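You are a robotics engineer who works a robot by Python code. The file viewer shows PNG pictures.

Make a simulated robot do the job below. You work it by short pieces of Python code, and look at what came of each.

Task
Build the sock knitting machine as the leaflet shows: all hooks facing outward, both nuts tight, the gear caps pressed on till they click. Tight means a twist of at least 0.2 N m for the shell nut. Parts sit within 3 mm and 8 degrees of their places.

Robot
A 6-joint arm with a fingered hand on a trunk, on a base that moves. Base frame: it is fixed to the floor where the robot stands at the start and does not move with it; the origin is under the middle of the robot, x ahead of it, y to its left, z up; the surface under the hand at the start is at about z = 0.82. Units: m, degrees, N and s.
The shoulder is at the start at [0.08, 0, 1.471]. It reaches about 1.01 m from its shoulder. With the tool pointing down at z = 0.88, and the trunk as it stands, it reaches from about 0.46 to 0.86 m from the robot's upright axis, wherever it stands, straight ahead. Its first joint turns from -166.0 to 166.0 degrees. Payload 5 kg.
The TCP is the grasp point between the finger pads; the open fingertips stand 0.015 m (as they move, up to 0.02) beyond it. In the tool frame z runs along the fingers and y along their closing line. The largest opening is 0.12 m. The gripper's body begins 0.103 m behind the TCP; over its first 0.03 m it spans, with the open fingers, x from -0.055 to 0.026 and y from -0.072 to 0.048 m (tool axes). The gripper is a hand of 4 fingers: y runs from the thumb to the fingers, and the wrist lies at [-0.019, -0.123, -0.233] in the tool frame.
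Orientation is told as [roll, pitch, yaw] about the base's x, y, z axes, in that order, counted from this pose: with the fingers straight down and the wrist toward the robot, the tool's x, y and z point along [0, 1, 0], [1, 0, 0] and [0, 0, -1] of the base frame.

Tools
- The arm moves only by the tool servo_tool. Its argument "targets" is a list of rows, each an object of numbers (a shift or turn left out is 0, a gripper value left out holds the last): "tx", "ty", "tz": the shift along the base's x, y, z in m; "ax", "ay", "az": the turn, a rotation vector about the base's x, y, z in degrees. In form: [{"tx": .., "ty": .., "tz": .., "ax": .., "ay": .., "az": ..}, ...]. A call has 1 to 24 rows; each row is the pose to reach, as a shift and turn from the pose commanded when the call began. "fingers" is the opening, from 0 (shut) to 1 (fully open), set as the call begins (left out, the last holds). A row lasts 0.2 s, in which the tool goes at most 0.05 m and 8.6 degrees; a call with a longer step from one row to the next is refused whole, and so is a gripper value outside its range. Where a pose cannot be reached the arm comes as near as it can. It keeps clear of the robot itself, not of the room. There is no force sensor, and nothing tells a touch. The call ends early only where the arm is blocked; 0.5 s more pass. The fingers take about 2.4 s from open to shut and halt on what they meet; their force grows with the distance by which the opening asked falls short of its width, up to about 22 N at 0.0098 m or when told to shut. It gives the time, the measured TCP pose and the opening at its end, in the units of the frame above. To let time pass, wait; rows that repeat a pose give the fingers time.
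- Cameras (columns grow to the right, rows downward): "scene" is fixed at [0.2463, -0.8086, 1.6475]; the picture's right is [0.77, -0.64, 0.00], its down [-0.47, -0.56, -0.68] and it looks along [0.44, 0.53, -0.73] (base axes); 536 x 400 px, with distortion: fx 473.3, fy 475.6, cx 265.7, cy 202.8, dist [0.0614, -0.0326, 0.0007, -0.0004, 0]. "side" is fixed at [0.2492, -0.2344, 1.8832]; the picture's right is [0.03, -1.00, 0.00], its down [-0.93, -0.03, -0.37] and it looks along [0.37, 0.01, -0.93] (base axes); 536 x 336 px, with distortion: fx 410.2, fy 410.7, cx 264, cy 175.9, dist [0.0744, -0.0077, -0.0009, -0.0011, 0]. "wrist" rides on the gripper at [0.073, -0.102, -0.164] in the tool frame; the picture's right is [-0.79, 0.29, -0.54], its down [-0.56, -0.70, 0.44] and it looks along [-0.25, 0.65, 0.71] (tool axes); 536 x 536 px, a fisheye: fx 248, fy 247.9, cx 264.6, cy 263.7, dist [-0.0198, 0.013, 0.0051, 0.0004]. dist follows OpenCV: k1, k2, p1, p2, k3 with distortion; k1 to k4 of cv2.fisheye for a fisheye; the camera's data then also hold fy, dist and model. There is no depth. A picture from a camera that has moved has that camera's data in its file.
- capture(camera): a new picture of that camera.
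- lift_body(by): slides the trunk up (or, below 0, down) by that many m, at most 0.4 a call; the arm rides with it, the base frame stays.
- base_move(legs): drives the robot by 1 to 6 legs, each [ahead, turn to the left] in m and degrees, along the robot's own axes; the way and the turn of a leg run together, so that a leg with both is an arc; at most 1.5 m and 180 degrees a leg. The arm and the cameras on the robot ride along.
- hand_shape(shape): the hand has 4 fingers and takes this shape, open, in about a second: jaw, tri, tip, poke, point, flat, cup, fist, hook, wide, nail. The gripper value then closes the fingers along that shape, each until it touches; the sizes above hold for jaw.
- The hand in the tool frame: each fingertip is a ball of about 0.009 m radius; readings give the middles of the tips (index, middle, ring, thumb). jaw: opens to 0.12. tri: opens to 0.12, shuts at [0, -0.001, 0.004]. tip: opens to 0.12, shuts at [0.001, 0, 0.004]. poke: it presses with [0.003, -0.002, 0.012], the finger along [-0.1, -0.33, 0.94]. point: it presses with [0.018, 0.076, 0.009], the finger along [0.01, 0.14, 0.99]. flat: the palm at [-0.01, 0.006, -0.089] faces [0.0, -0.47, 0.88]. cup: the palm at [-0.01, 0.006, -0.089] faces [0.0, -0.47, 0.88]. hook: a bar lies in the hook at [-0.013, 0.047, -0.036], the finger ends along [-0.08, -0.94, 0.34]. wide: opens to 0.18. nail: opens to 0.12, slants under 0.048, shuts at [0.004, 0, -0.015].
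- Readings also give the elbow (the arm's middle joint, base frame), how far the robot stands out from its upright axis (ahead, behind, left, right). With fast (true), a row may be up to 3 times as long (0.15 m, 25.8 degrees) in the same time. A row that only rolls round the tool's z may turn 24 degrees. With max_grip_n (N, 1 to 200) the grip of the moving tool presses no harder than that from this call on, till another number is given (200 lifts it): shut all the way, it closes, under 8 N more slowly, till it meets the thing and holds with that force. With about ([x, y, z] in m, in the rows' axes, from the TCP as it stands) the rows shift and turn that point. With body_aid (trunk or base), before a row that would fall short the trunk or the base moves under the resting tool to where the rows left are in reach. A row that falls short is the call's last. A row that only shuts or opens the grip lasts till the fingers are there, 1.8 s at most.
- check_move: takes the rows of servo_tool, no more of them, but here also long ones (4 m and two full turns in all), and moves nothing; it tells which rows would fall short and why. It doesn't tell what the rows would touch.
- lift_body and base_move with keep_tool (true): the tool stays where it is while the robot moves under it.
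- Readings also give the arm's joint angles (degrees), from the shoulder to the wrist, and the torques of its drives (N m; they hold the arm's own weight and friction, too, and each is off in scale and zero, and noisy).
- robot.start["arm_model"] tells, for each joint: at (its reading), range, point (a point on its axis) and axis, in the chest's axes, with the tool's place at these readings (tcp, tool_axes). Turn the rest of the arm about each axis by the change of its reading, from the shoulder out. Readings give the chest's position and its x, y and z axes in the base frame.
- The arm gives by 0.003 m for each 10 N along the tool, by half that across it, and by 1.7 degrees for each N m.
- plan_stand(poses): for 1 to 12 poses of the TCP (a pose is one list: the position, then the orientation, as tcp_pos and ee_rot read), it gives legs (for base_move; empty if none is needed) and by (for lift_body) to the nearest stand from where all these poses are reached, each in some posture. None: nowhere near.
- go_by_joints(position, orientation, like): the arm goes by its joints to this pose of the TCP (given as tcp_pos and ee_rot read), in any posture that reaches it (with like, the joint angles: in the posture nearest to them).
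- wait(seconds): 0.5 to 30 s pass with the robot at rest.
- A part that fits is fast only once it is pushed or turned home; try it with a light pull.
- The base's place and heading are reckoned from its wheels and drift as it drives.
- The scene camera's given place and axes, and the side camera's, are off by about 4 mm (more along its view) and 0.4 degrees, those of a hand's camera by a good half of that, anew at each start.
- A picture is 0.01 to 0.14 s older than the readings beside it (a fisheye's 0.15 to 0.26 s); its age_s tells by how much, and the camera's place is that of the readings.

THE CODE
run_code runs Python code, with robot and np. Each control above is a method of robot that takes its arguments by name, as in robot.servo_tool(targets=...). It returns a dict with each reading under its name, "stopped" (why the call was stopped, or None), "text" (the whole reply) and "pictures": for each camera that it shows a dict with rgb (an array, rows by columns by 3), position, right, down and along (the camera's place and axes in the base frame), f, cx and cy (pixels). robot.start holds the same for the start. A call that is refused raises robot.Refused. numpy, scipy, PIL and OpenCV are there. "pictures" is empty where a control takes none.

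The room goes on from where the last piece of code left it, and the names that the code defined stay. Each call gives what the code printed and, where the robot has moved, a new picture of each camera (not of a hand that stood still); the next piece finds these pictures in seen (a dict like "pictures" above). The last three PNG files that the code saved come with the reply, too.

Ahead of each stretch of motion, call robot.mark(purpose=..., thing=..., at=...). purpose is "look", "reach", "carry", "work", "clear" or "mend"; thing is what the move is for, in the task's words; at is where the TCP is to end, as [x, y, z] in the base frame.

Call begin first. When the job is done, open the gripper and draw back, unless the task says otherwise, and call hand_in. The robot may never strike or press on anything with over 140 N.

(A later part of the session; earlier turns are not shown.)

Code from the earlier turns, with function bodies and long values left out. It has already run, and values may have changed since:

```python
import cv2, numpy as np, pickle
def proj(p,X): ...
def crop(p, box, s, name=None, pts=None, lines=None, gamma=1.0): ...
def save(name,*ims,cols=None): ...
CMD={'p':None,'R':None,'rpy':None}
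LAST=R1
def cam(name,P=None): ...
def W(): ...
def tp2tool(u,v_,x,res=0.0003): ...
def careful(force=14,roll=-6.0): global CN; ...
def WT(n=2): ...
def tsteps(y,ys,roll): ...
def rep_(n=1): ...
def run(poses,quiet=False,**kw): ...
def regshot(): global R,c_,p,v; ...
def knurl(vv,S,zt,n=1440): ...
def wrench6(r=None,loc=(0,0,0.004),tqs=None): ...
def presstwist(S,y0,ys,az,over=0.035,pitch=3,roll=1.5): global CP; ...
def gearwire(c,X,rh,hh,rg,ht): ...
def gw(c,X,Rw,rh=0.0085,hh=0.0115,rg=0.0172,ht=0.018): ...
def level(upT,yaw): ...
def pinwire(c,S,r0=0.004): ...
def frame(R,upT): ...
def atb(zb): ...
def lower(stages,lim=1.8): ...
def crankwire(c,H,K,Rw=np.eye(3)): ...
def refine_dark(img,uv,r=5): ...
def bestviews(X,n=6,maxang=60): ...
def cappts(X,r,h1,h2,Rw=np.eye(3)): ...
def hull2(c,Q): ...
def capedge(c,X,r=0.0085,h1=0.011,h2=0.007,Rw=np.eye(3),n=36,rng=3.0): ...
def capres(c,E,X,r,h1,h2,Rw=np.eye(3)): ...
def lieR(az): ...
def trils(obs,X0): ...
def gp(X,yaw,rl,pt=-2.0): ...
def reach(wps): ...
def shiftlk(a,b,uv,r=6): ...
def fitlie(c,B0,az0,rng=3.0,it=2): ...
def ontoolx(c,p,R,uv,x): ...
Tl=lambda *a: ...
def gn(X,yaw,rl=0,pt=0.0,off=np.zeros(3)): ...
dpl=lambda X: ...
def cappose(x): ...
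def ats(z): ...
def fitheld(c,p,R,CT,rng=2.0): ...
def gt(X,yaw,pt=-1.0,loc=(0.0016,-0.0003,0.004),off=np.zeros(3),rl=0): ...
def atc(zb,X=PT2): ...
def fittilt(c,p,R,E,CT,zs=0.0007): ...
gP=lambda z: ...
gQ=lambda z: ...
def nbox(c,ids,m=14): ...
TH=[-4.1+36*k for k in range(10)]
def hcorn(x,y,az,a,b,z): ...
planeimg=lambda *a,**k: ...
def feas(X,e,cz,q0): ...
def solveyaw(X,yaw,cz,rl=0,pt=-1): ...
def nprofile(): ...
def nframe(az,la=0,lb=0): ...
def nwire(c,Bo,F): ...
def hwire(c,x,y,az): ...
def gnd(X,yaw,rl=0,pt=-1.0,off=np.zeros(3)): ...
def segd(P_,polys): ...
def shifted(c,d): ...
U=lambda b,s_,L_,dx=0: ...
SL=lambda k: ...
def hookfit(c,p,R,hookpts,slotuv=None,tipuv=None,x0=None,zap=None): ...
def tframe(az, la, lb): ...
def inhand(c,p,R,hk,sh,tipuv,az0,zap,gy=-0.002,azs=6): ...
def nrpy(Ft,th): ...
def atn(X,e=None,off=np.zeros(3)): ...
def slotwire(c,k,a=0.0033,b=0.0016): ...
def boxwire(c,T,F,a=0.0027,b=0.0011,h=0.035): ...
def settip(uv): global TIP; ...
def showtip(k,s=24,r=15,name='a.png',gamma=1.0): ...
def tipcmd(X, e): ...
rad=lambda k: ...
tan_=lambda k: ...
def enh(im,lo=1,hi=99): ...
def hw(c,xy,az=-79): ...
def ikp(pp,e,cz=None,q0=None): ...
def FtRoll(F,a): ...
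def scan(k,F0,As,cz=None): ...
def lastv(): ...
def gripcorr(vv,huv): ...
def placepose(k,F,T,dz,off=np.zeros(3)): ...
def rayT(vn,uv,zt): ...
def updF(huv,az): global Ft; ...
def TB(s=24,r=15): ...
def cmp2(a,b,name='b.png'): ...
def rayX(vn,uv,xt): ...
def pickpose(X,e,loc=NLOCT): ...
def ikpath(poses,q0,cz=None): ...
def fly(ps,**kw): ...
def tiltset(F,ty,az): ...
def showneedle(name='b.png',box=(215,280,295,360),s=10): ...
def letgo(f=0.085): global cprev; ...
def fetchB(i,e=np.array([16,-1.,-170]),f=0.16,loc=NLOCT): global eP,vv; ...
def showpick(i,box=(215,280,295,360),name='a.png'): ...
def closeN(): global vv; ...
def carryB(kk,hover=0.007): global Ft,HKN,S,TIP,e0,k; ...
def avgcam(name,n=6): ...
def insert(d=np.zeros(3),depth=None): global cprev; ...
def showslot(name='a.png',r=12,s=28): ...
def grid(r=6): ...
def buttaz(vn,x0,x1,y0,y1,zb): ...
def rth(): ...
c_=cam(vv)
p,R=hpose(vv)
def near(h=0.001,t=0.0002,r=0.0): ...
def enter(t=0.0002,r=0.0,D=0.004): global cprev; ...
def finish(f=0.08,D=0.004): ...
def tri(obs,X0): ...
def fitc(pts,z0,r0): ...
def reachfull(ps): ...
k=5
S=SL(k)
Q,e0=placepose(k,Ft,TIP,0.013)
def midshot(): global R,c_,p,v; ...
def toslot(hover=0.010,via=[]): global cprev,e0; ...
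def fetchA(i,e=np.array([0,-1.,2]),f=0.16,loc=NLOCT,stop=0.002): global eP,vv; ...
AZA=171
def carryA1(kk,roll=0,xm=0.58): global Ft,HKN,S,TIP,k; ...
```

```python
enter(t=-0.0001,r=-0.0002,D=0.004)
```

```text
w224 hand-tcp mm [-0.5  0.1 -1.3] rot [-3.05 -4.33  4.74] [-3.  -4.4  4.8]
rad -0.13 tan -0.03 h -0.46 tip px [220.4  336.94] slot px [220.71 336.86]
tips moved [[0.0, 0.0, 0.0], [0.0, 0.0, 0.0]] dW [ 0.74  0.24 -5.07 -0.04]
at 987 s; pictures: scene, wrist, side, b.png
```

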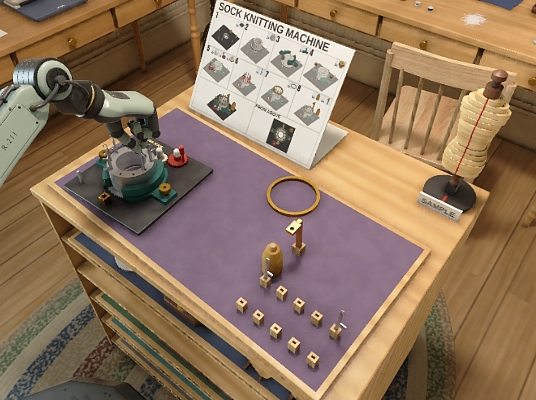

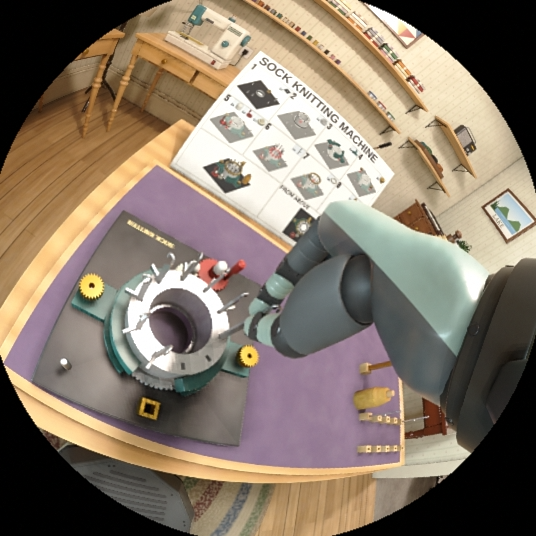

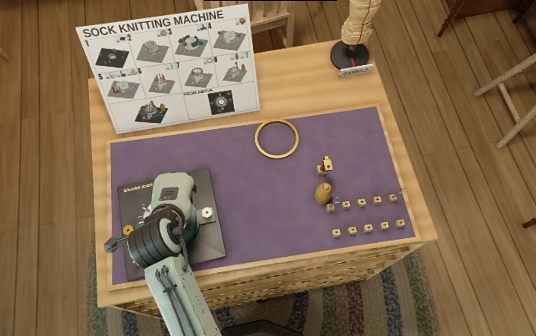

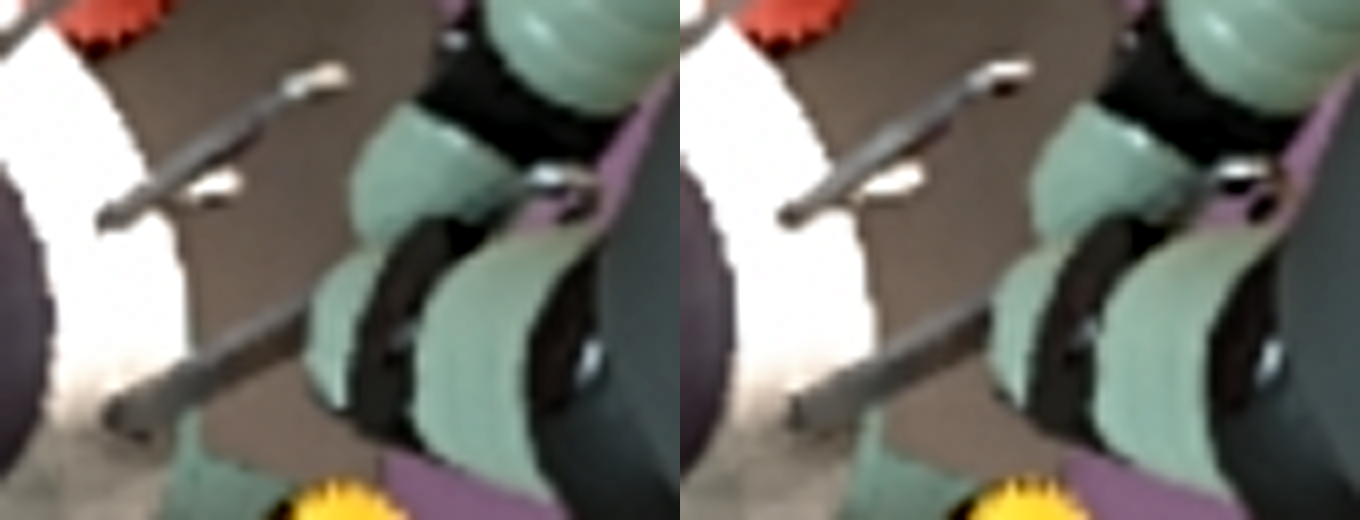

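```python
showtip(k,name='a.png'); grid()
s_=avgcam('scene'); save('c.png',enh(crop(s_,(110,135,160,185),16)))
im=crop(c_,(210,327,232,347),32); save('b.png',np.clip((im.astype(float)-60)*2.0,0,255).astype(np.uint8))
```

```text
box (208, 322, 238, 352) x 24 tip-slot [-0.1  0.1 -0.5]
slot px [220.71 336.86]
    [215 216 217 218 219 220 221 222 223 224 225 226 227]
330 [250 248 247 249 249 245 243 243 240 237 230 204 161]
331 [246 242 240 243 246 241 236 232 213 178 148 142 132]
332 [239 234 232 240 247 243 227 202 168 141 127 125 116]
333 [222 217 221 235 237 206 166 154 141 126 117 115 109]
334 [208 203 198 176 148 149 134 128 125 119 114 111 108]
335 [196 193 190 159 109 123 122 120 118 118 114 111 109]
336 [185 179 168 141 102 113 117 117 117 116 114 110 114]
337 [169 163 145 118  96 102 113 116 114 114 112 108 123]
338 [154 148 138 118 101 105 111 111 109 109 107 104 121]
339 [148 143 144 139 125 122 117 106 102 112 118 112 137]
340 [149 146 145 141 128 124 118 116 119 120 120 119 145]
at 987 s; pictures: a.png, c.png, b.png
```

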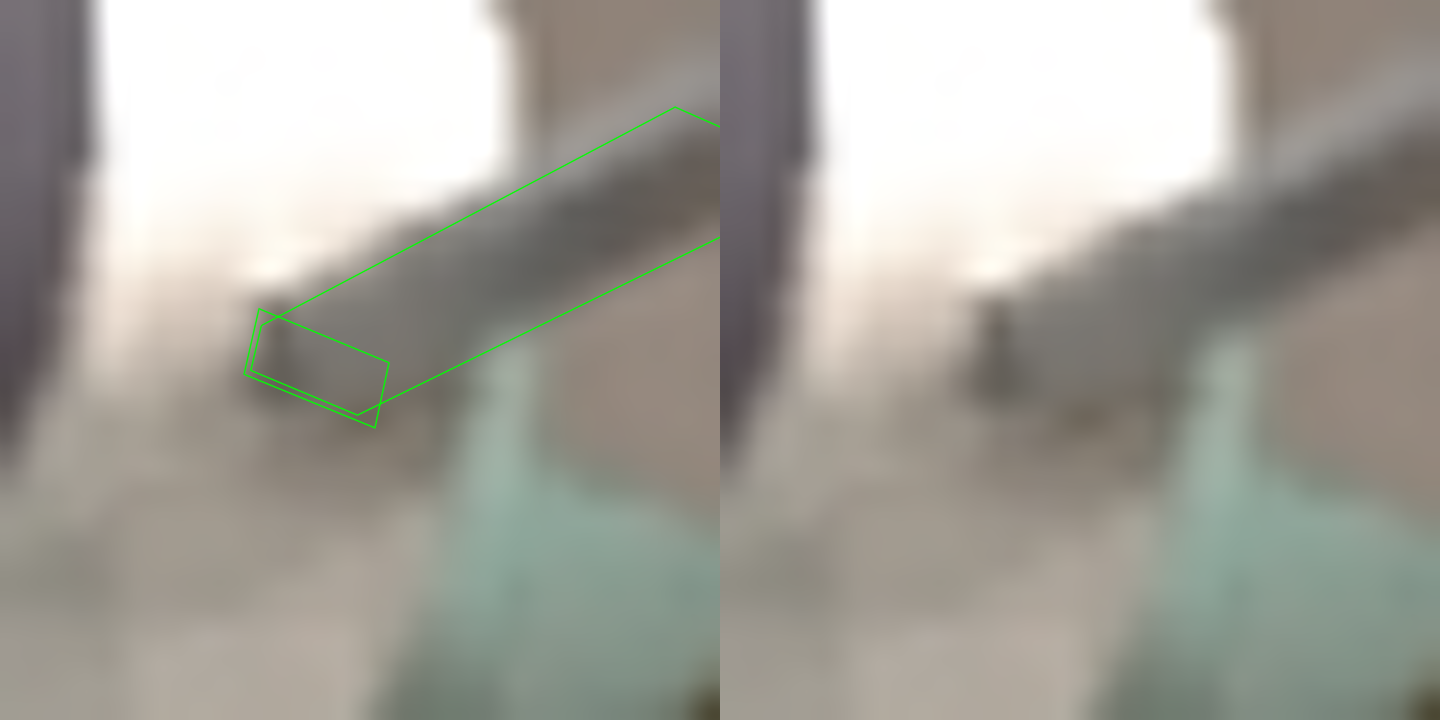

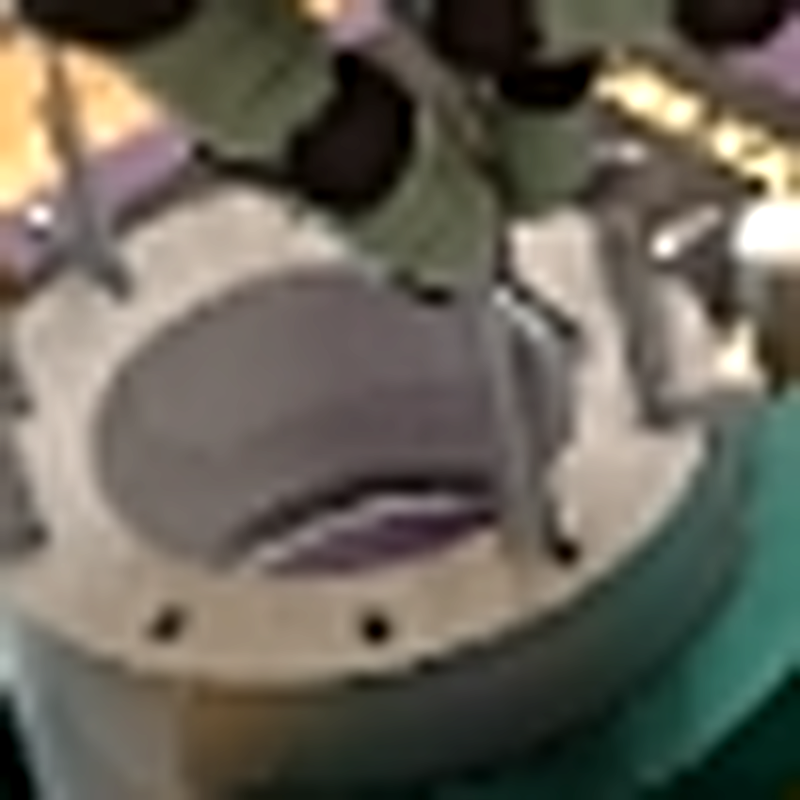

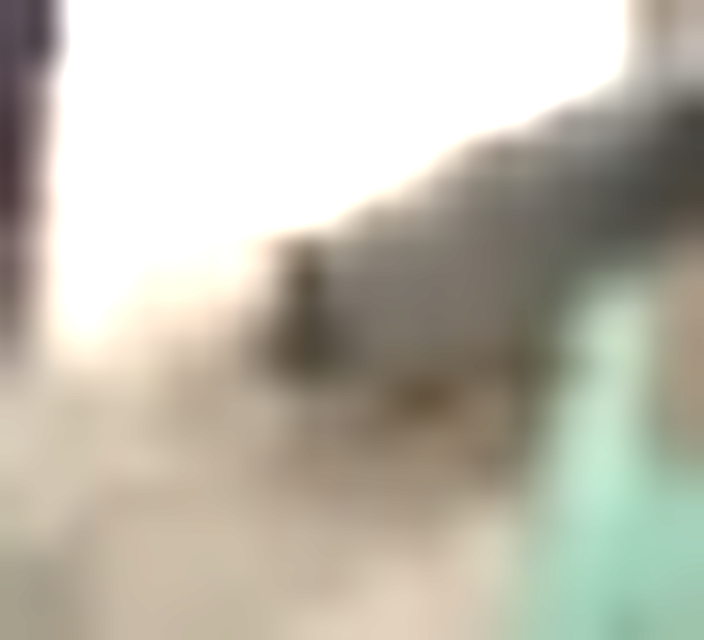

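```python
Bs=(110,135,160,185)
u6,u7=U(Bs,16,[(168,627),(377,628)])
off=np.mean([u6-proj(s_,SL(6)),u7-proj(s_,SL(7))],0); print(off,u6-proj(s_,SL(6)),u7-proj(s_,SL(7)))
L=[]
for kk in range(10):
    w_=slotwire(s_,kk); w_=w_ if isinstance(w_,list) else [w_]; L+=[x+off for x in w_]
w_=boxwire(s_,S,nframe(TH[k])); L+=[x+off for x in (w_ if isinstance(w_,list) else [w_])]
save('a.png',crop(s_,(130,150,155,178),28,lines=L),crop(s_,(130,150,155,178),28))
```

```text
[ 1.4469 -4.3042] [ 1.2933 -4.2853] [ 1.6005 -4.3231]
at 987 s; pictures: a.png
```

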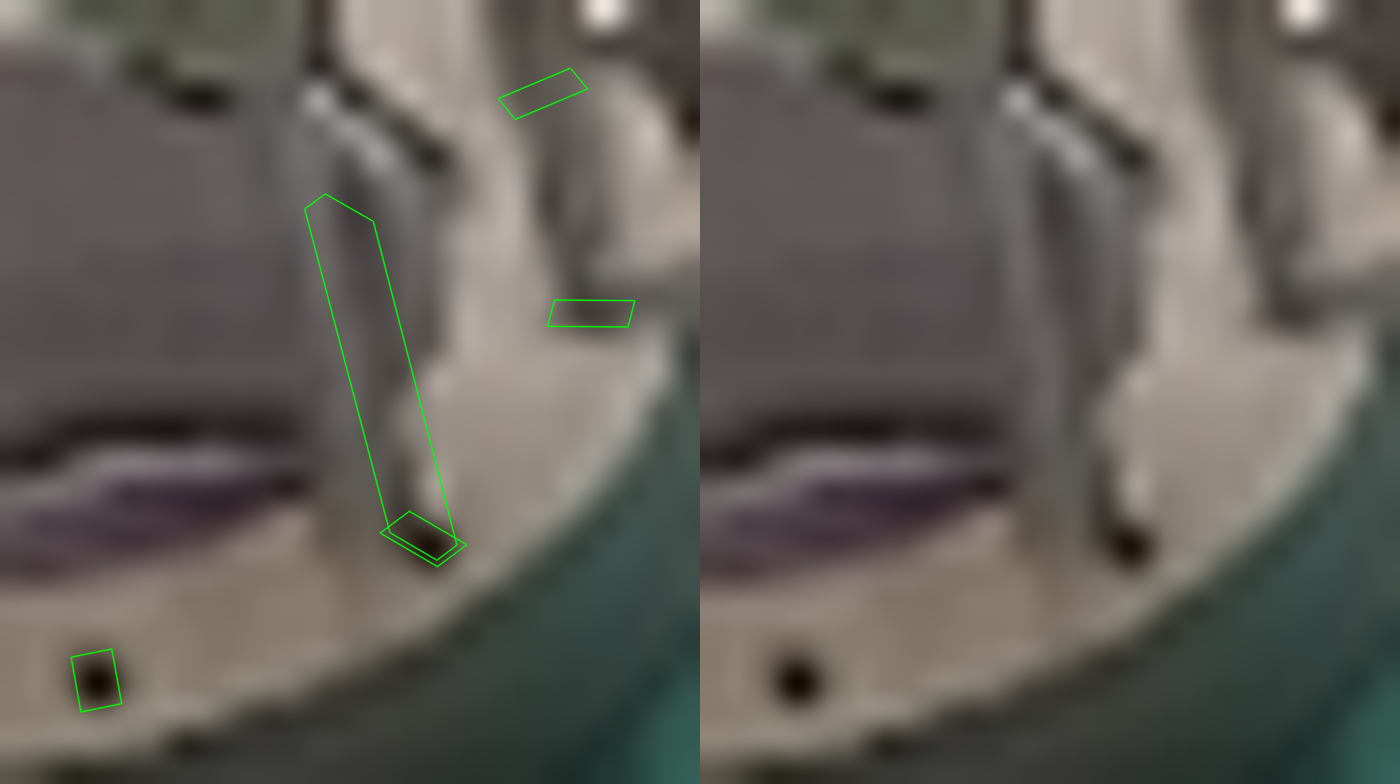

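```python
robot.mark(purpose='mend',thing='needle',at=CMD['p'].round(3).tolist())
cprev=cam('w223')
P=CMD['p'].copy()
run([(P+[0,0,0.0042],e0),(P+[0,0,0.0046]-0.0007*rad(k),e0)])
regshot(); rth(); showtip(k,name='a.png'); cmp2(cprev,c_); print(W())
```

```text
t 987.2 stop None tcp [0.5329, -0.0244, 0.9771] [-3.1, -4.3, 4.8] err mm [-1.3  0.4 -1.6] w 0.0 q [-15.7, -8.1, 0.0, 114.4, -18.9, -69.4, 23.4] tq [0.21, 9.31, -0.14, 11.37, -0.27, 1.08, 0.02] chest z 1.5503
  TEXT: ["joints allow a turn about the tool's z of: [80.0, -120.0]"]
w225 hand-tcp mm [ 0.8 -0.6 -0.6] rot [-3.07 -4.23  4.88] [-3.1 -4.3  4.8]
rad -0.83 tan -1.17 h 1.11 tip px [220.4  336.94] slot px [220.8  336.47]
box (208, 322, 238, 352) x 24 tip-slot [-1.3  0.5  1.1]
[ 0.    0.42  0.01 -0.06]
at 988 s; pictures: scene, wrist, side, a.png, b.png
```

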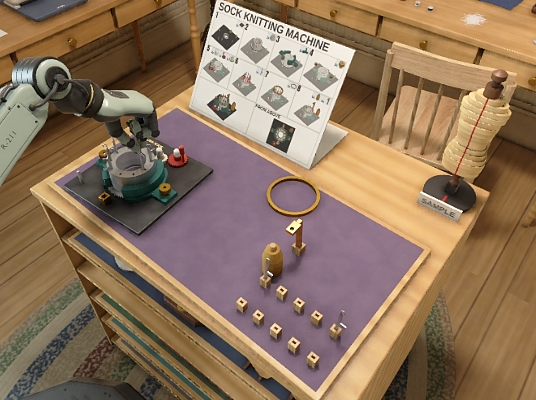

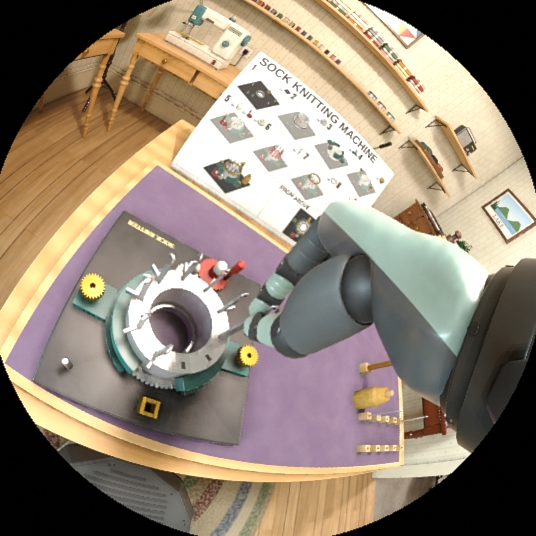

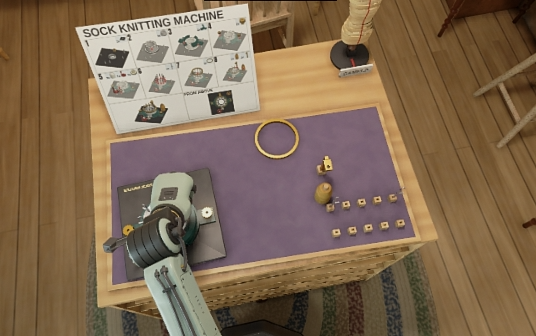

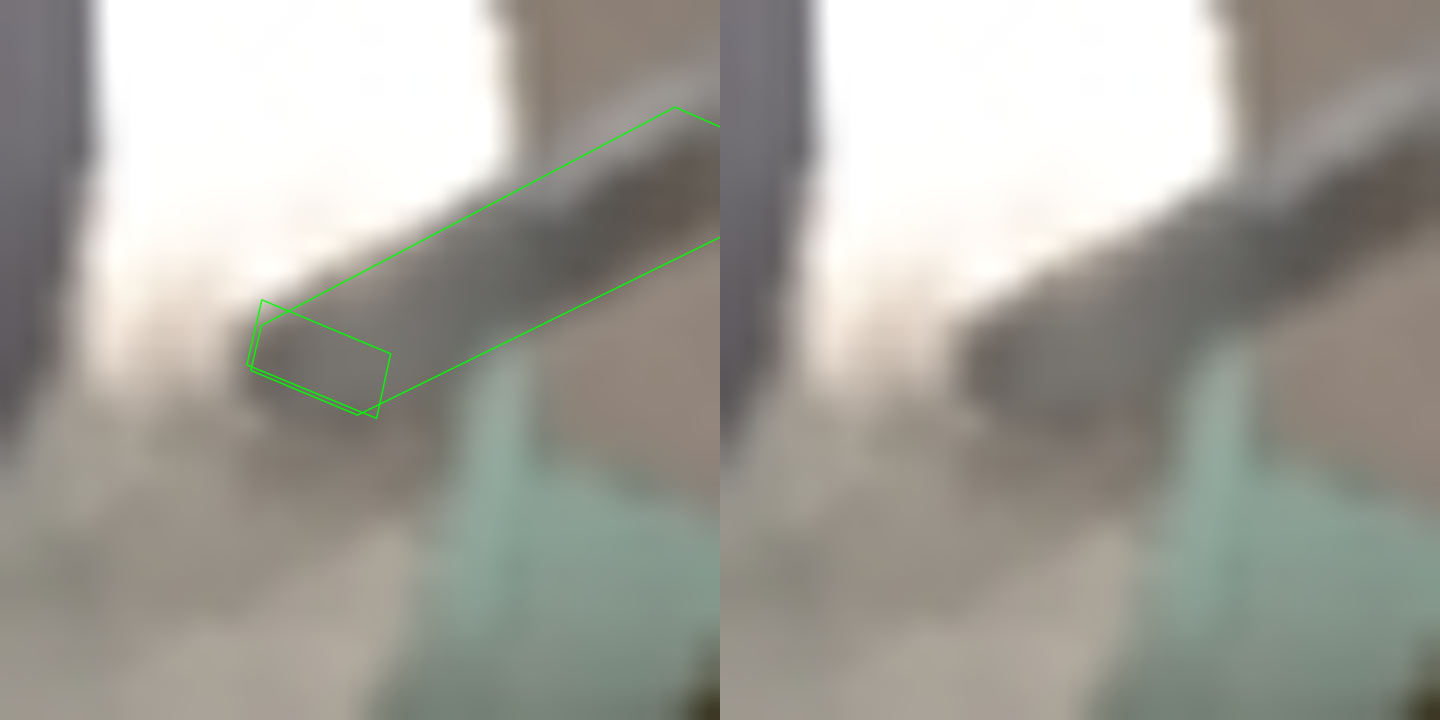

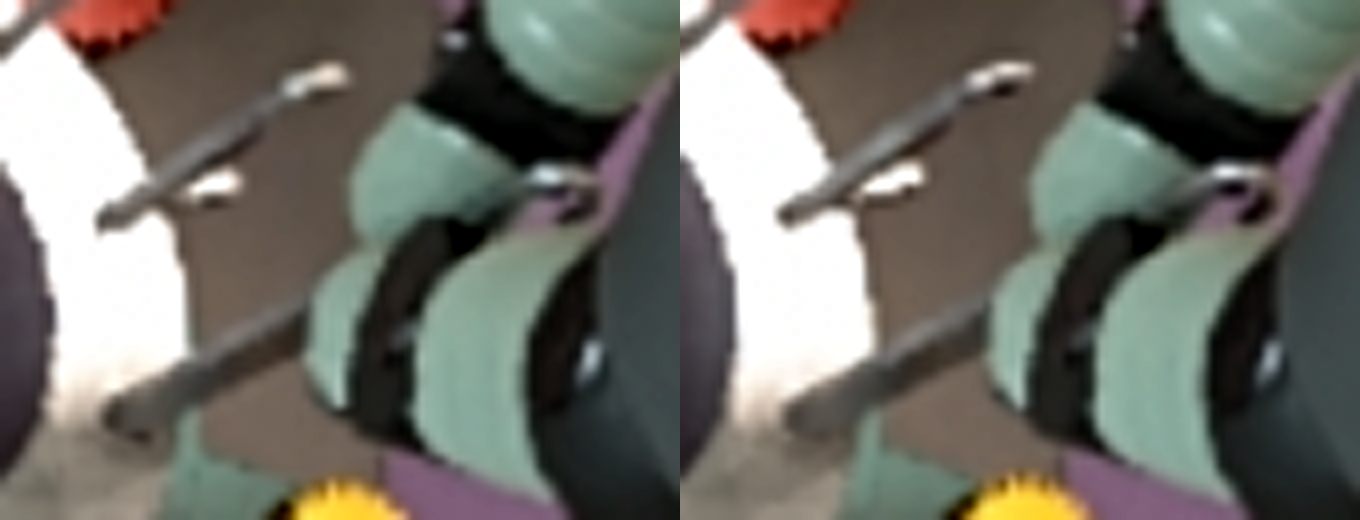

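```python
settip(np.array([220.3,337.55]))
near(h=0.0008,t=0.0,r=-0.0006); showtip(k,name='a.png'); grid()
```

```text
tip moved [-0.2 -0.7 -0. ] tip-slot [-2.   0.3  1.1]
w226 hand-tcp mm [-0.3 -0.5 -0.3] rot [-3.18 -4.25  4.93] [-3.1 -4.3  4.8]
rad -1.00 tan 0.43 h 0.77 tip px [220.3  337.55] slot px [220.7  338.42]
box (208, 323, 238, 353) x 24 tip-slot [0.2 1.1 0.8]
slot px [220.7  338.42]
    [215 216 217 218 219 220 221 222 223 224 225 226 227]
331 [252 251 251 251 251 248 247 247 247 235 196 144 124]
332 [249 247 248 251 251 248 244 215 182 157 139 120 114]
333 [242 235 242 249 250 220 172 158 145 129 119 114 111]
334 [229 228 235 234 205 158 133 132 128 120 114 112 110]
335 [215 219 197 167 144 120 117 120 120 116 114 111 109]
336 [203 199 165 121 111 110 110 114 116 116 114 111 114]
337 [183 173 143 107 102 107 110 114 115 115 112 111 121]
338 [161 154 135 107 101 107 110 111 111 111 112 110 123]
339 [149 146 140 122 105 104  98  92  97 108 111 117 134]
340 [145 143 137 127 118 105  92  80  86 114 121 124 143]
341 [150 147 140 127 125 124 121 113 108 120 122 128 146]
at 989 s; pictures: scene, wrist, side, a.png
```

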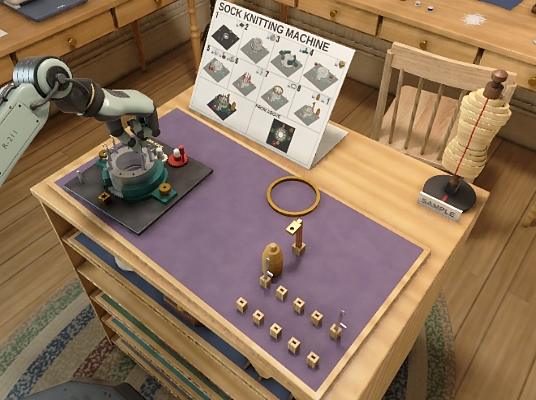

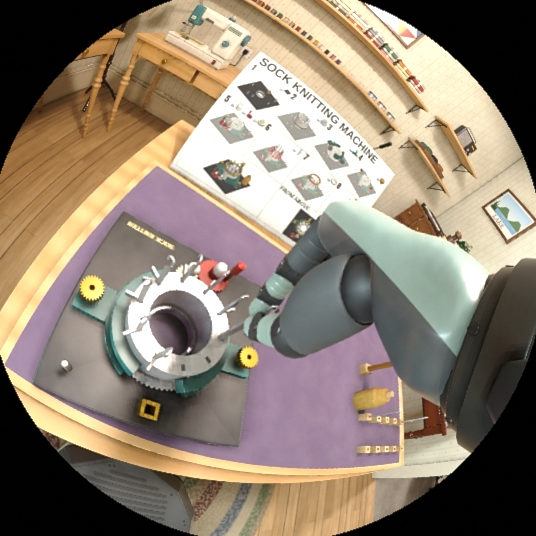

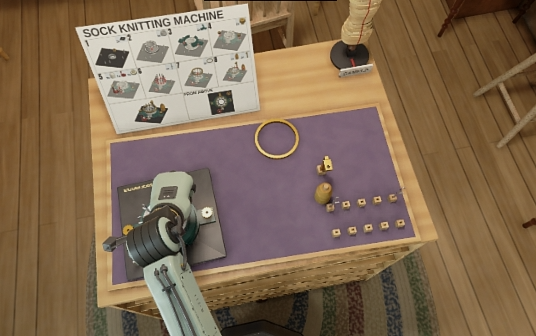

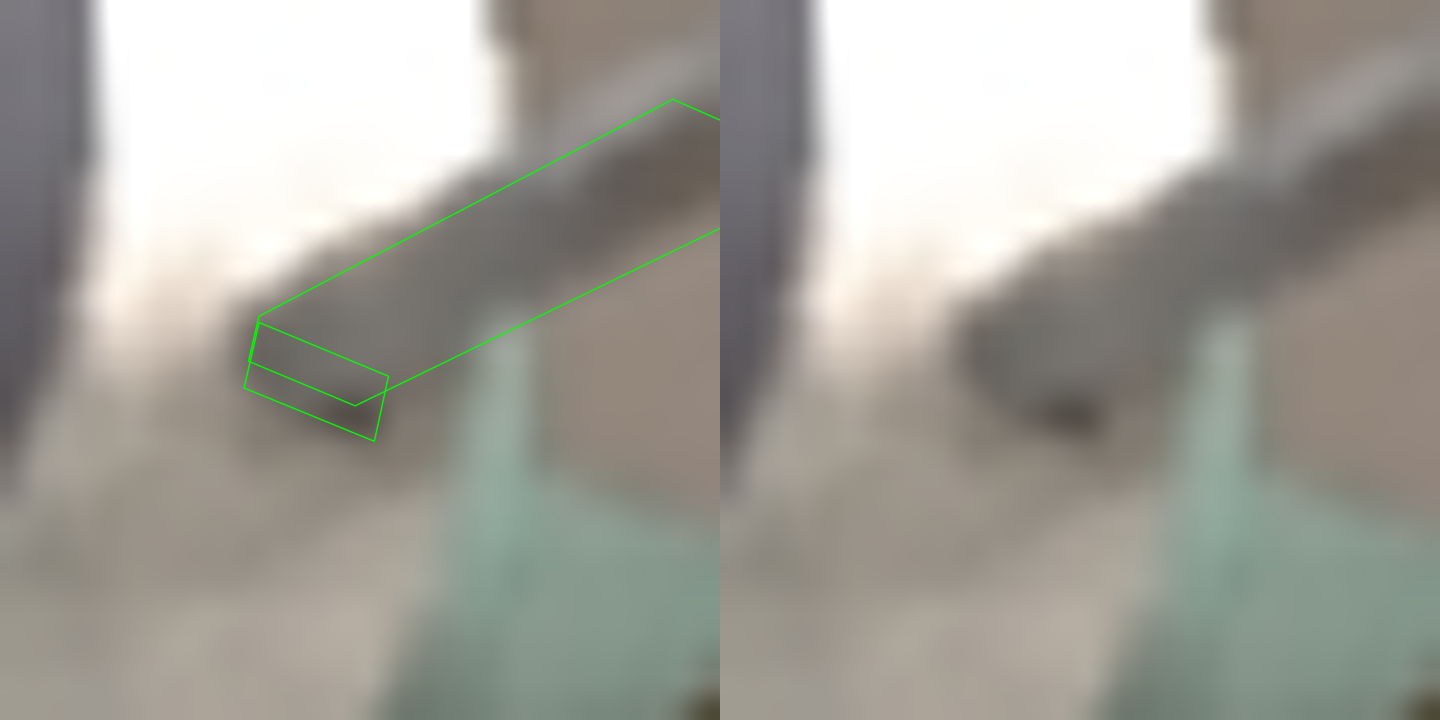

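```python
e0=e0+[0,0,-3]
near(h=0.0006,t=0.0,r=-0.00045); showtip(k,name='a.png'); grid()
```

```text
w227 hand-tcp mm [ 0.1 -2.2 -0.4] rot [-3.19 -4.14  2.38] [-3.1 -4.3  2.2]
rad 0.19 tan 0.09 h 0.88 tip px [220.3  337.55] slot px [219.74 337.76]
box (208, 323, 238, 353) x 24 tip-slot [ 0.1 -0.2  0.9]
slot px [219.74 337.76]
    [214 215 216 217 218 219 220 221 222 223 224 225 226]
331 [252 251 249 250 252 252 249 248 249 246 229 191 144]
332 [248 247 243 247 251 252 248 240 213 180 155 138 120]
333 [241 239 233 242 251 250 220 171 158 147 131 119 113]
334 [231 227 226 231 228 204 156 133 133 130 121 114 112]
335 [216 215 214 179 145 138 119 116 121 120 116 113 111]
336 [200 199 198 152  98 104 108 111 114 116 115 112 110]
337 [185 178 178 143  97  99 105 112 115 115 114 112 115]
338 [169 158 156 137 101 100 103 108 112 113 112 113 122]
339 [154 144 143 133 113 106 103 100 101 106 111 111 123]
340 [148 141 141 138 128 123 118 106 106 115 121 121 129]
341 [152 146 145 140 129 125 121 118 118 122 123 123 136]
at 990 s; pictures: scene, wrist, side, a.png
```

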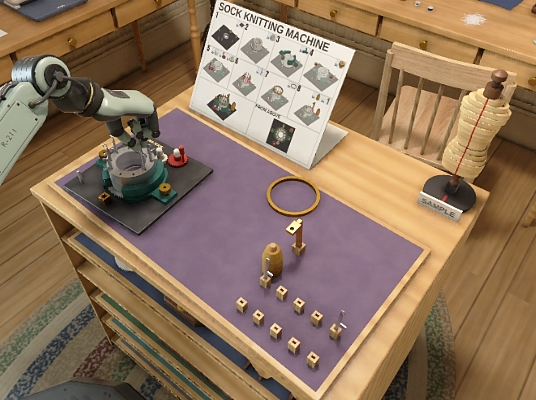

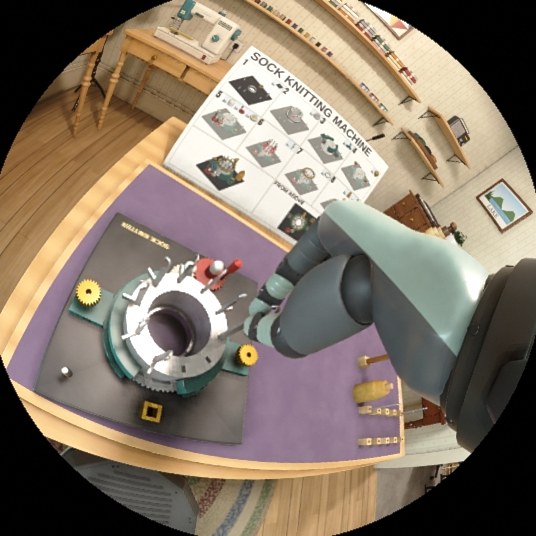

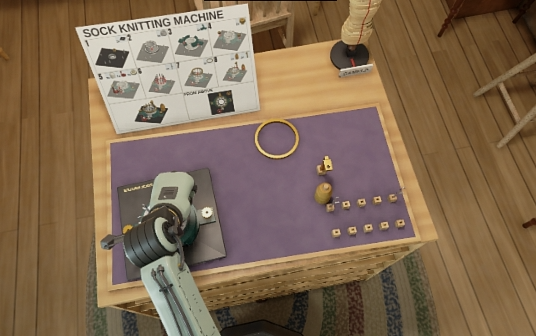

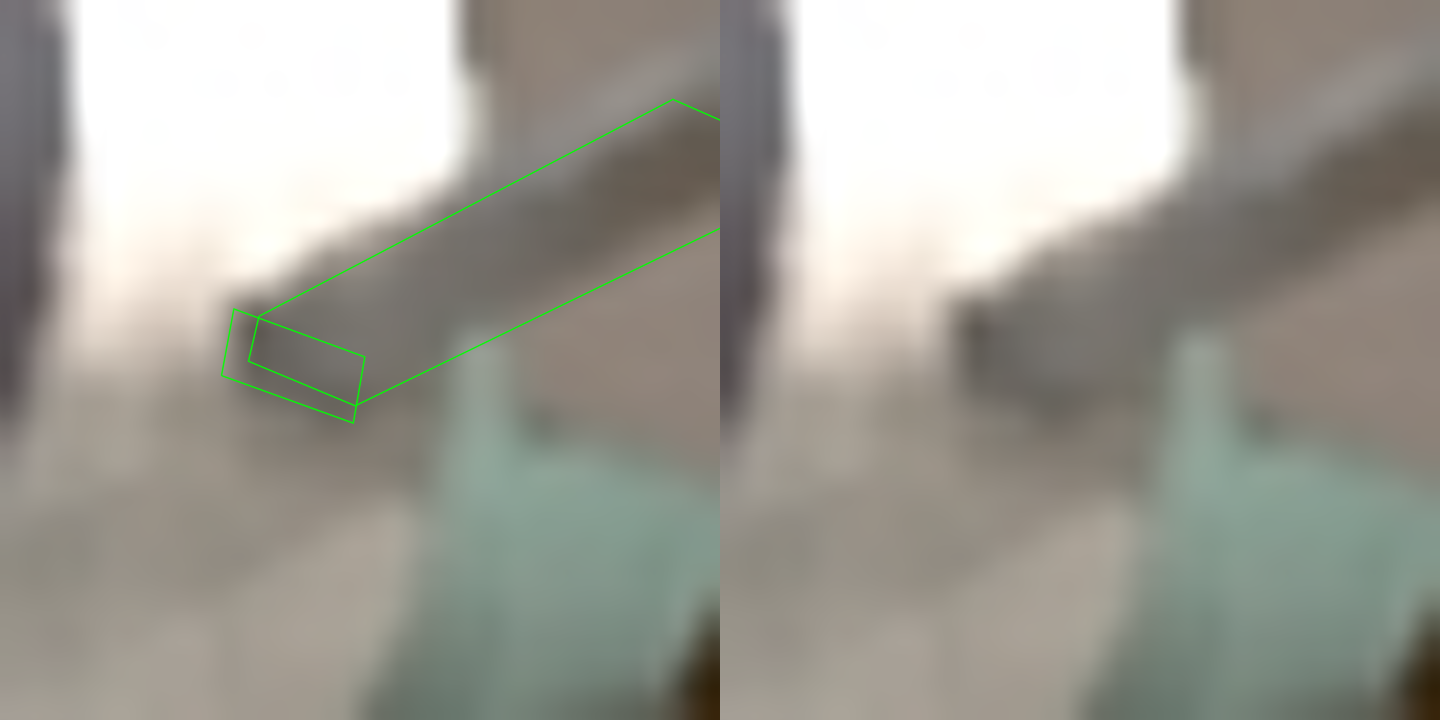

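```python
robot.mark(purpose='carry',thing='needle',at=(CMD['p']-[0,0,0.008]).round(3).tolist())
enter(t=0.0002,r=0.0,D=0.003); showtip(k,name='a.png')
```

```text
w228 hand-tcp mm [ 1.9 -1.2 -2.1] rot [-3.16 -4.2   2.39] [-3.1 -4.3  2.2]
rad -0.52 tan -0.03 h -2.65 tip px [220.3  337.55] slot px [221.92 337.09]
tips moved [[0.0, 0.0, 0.0], [0.0, 0.0, 0.0]] dW [ 0.28  0.   -0.65 -0.05]
box (208, 323, 238, 353) x 24 tip-slot [-0.2  0.5 -2.6]
at 991 s; pictures: scene, wrist, side, b.png, a.png
```

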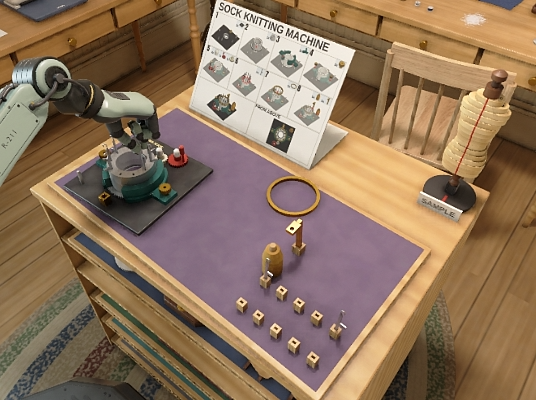

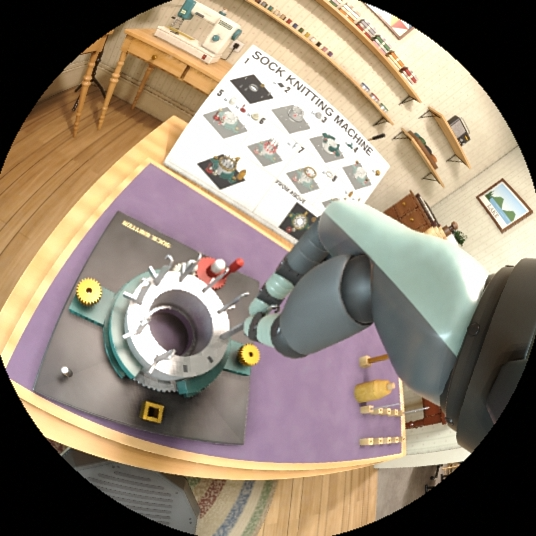

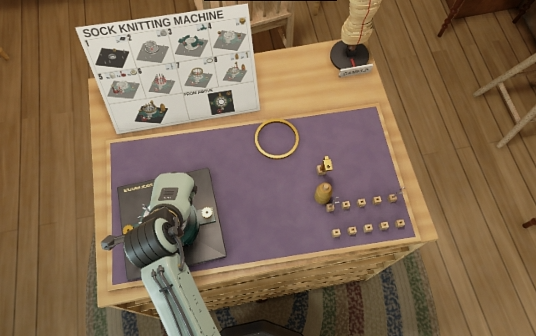

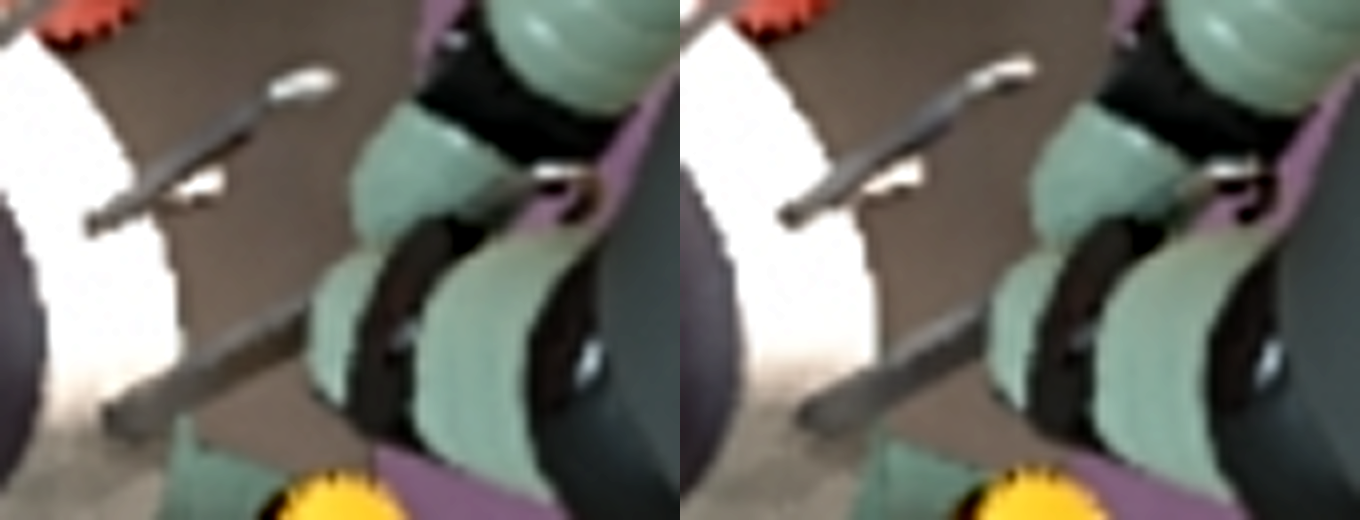

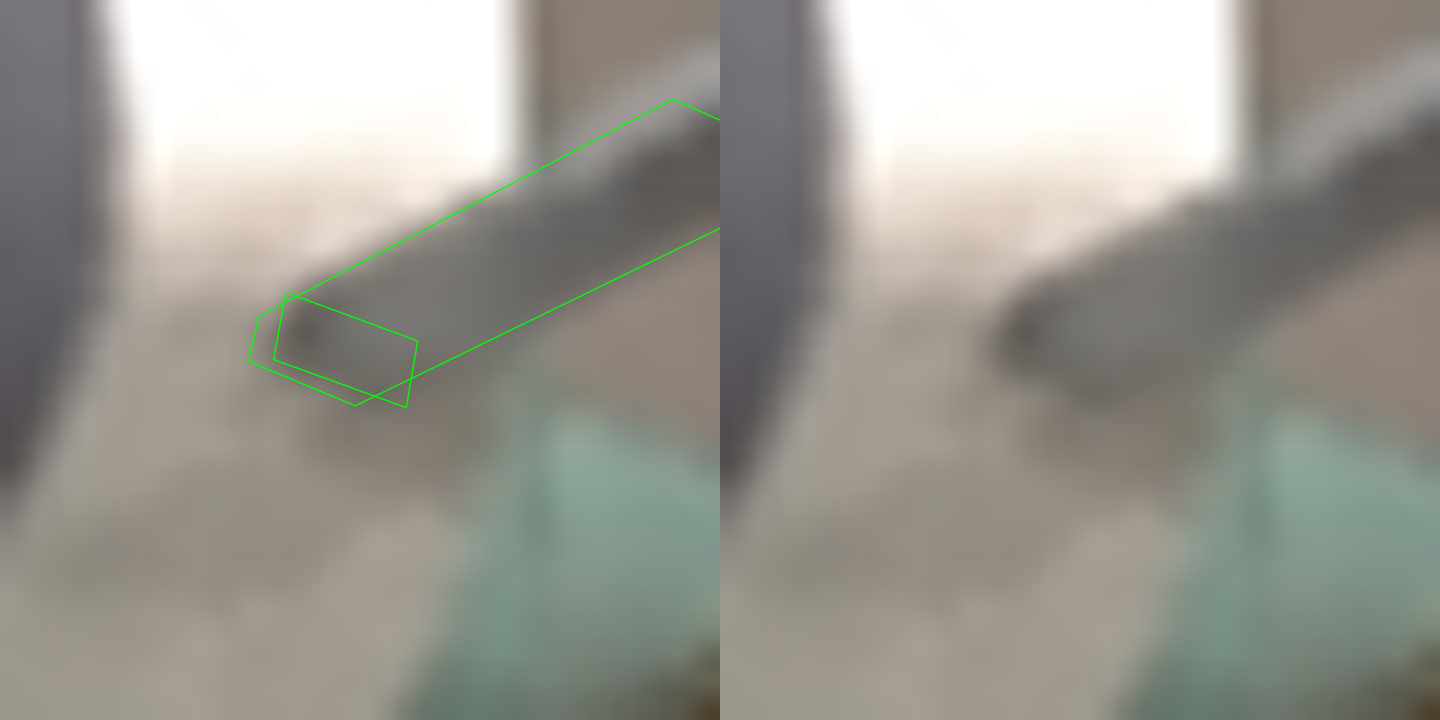

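```python
finish(D=0.005)
```

```text
w229 hand-tcp mm [-2.9 -1.8 -0.1] rot [-3.23 -4.16  2.33] [-3.1 -4.3  2.2]
rad -0.44 tan 0.01 h -8.27 tip px [220.3  337.55] slot px [224.45 335.83]
dW [-0.06 -0.05  0.52 -0.02]
t 994.1 stop None tcp [0.5353, -0.0254, 0.967] [-3.1, -4.3, 2.2] err mm [-0.6  0.  -1.3] w 0.0077 q [-16.5, -7.7, 0.0, 112.3, -21.2, -68.8, 27.3] tq [0.21, 9.33, -0.34, 11.24, -0.34, 1.13, 0.08] chest z 1.5504
  TEXT: ["joints allow a turn about the tool's z of: [80.0, -130.0]"]
w230 hand-tcp mm [ 0.2 -1.3 -0.7] rot [-3.16 -4.24  2.31] [-3.1 -4.3  2.2]
at 995 s; pictures: scene, wrist, side, b.png
```

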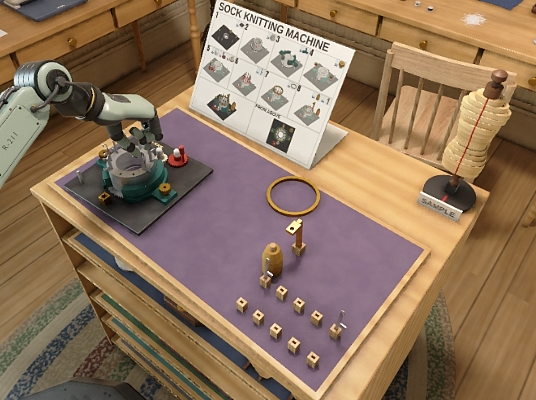

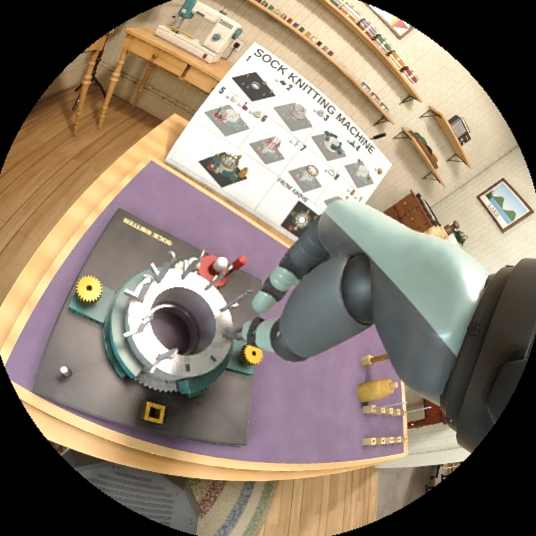

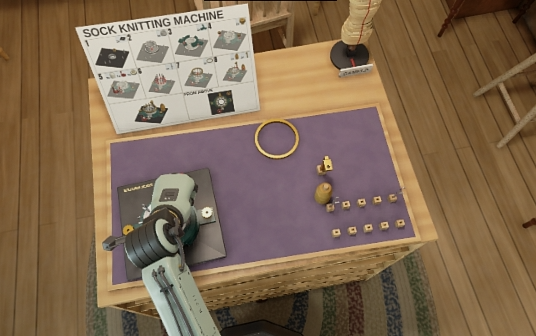

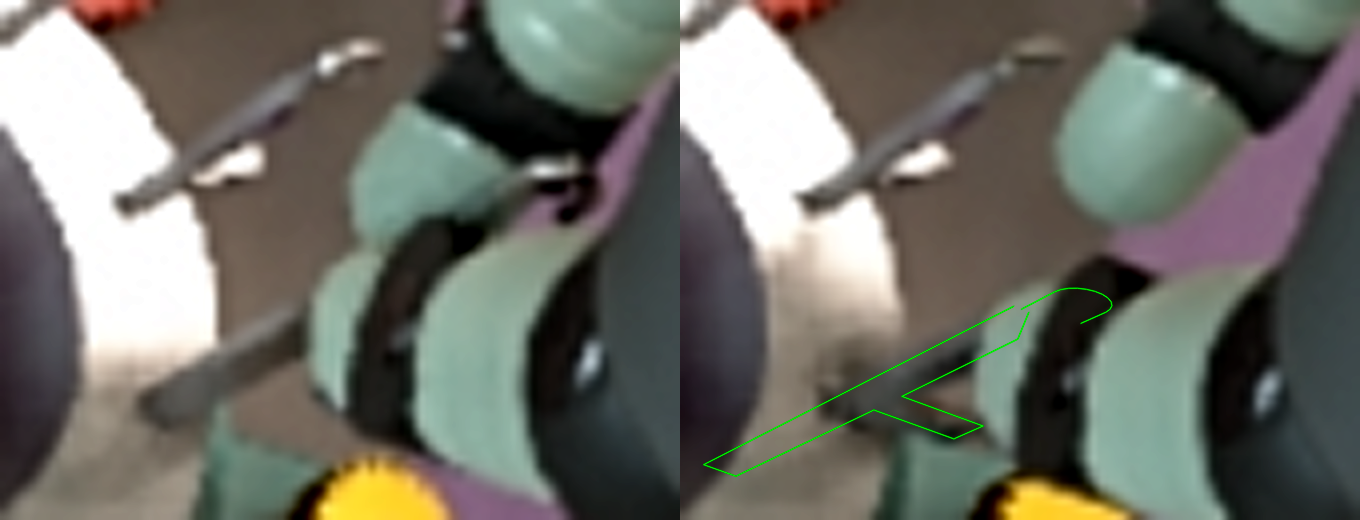

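```python
AZA=169
fetchA(9)
```

```text
17 every row is in reach
fingertips at the last pose, as now bent (base frame): [[0.627, -0.564, 0.9], 
t 999.1 stop None tcp [0.614, -0.5655, 0.9038] [0.1, -1.3, 1.9] err mm [ 0.1  0.9 -2. ] w 0.0172 q [59.4, 24.8, 0.0, 61.1, 31.6, -62.3, -57.7] tq [0.54, 24.85, -0.23, 10.52, 0.96, 0.63, -0.01] chest z 1.5504
  TEXT: ["joints allow a turn about the tool's z of: [130.0, -40.0]"]
w231 hand-tcp mm [-0.8 -0.5  0.2] rot [-0.03 -1.12  1.87] [ 0.1 -1.3  1.8]
grip pt - XG mm [0.1 0.7 0.1]
at 1000 s; pictures: scene, wrist, side, a.png
```

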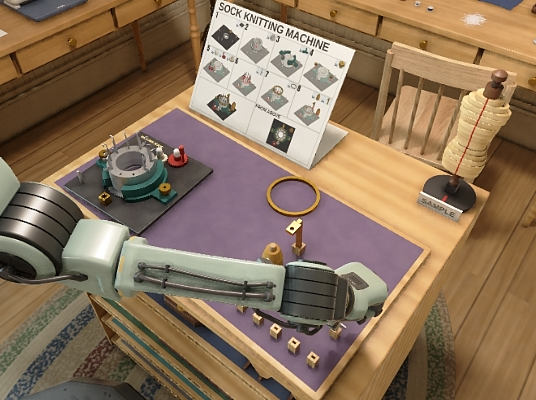

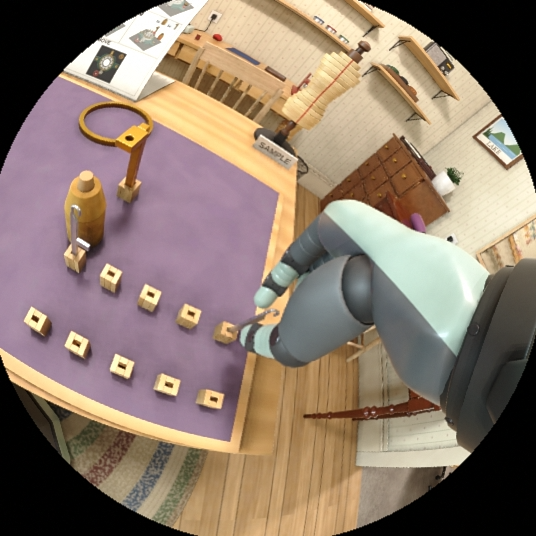

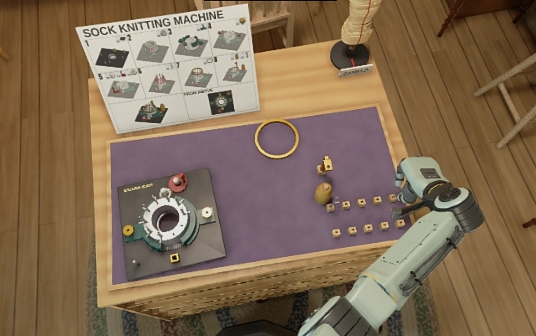

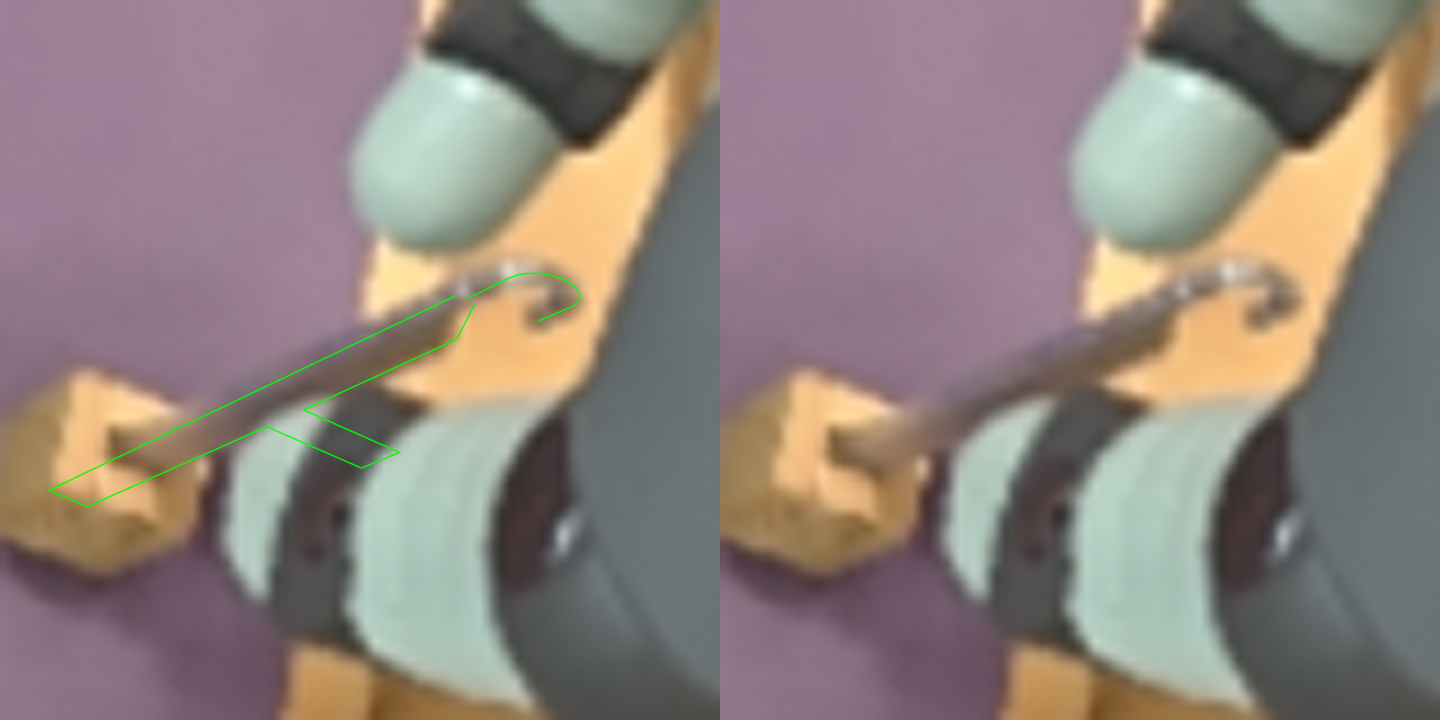

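```python
carryA1(7,xm=0.565)
```

```text
w 0.0
[ 0.5046 -0.0235  0.9861] [ -3.8179  -3.452  -32.8824]
16 every row is in reach
fingertips at the last pose, as now be
t 1004.7 stop None tcp [0.5646, -0.2198, 1.0015] [-2.0, -2.2, -15.4] err mm [-0.4  0.2 -1.5] w 0.0 q [12.8, -6.8, 0.0, 118.2, -11.7, -73.8, 14.1] tq [0.62, 9.45, -0.37, 11.46, -0.07, 1.19, 0.01] chest z 1.5504
  TEXT: ["joints allow a turn about the tool's z of: [80.0, -110.0]"]
w232 hand-tcp mm [1.7 0.4 0.3] rot [ -2.03  -2.14 -15.37] [ -2.   -2.1 -15.4]
box (209, 320, 239, 350) x 24 tip-slot [  58.5 -193.5   25.9]
[[0.0021, 0.0079, 0.0057], [-0.0115, -0.0028, -0.0649], [-0.0329, -0.0058, -0.0744], [0.0002, -0.0089, 0.005]]
at 1005 s; pictures: scene, wrist, side, a.png, b.png
```

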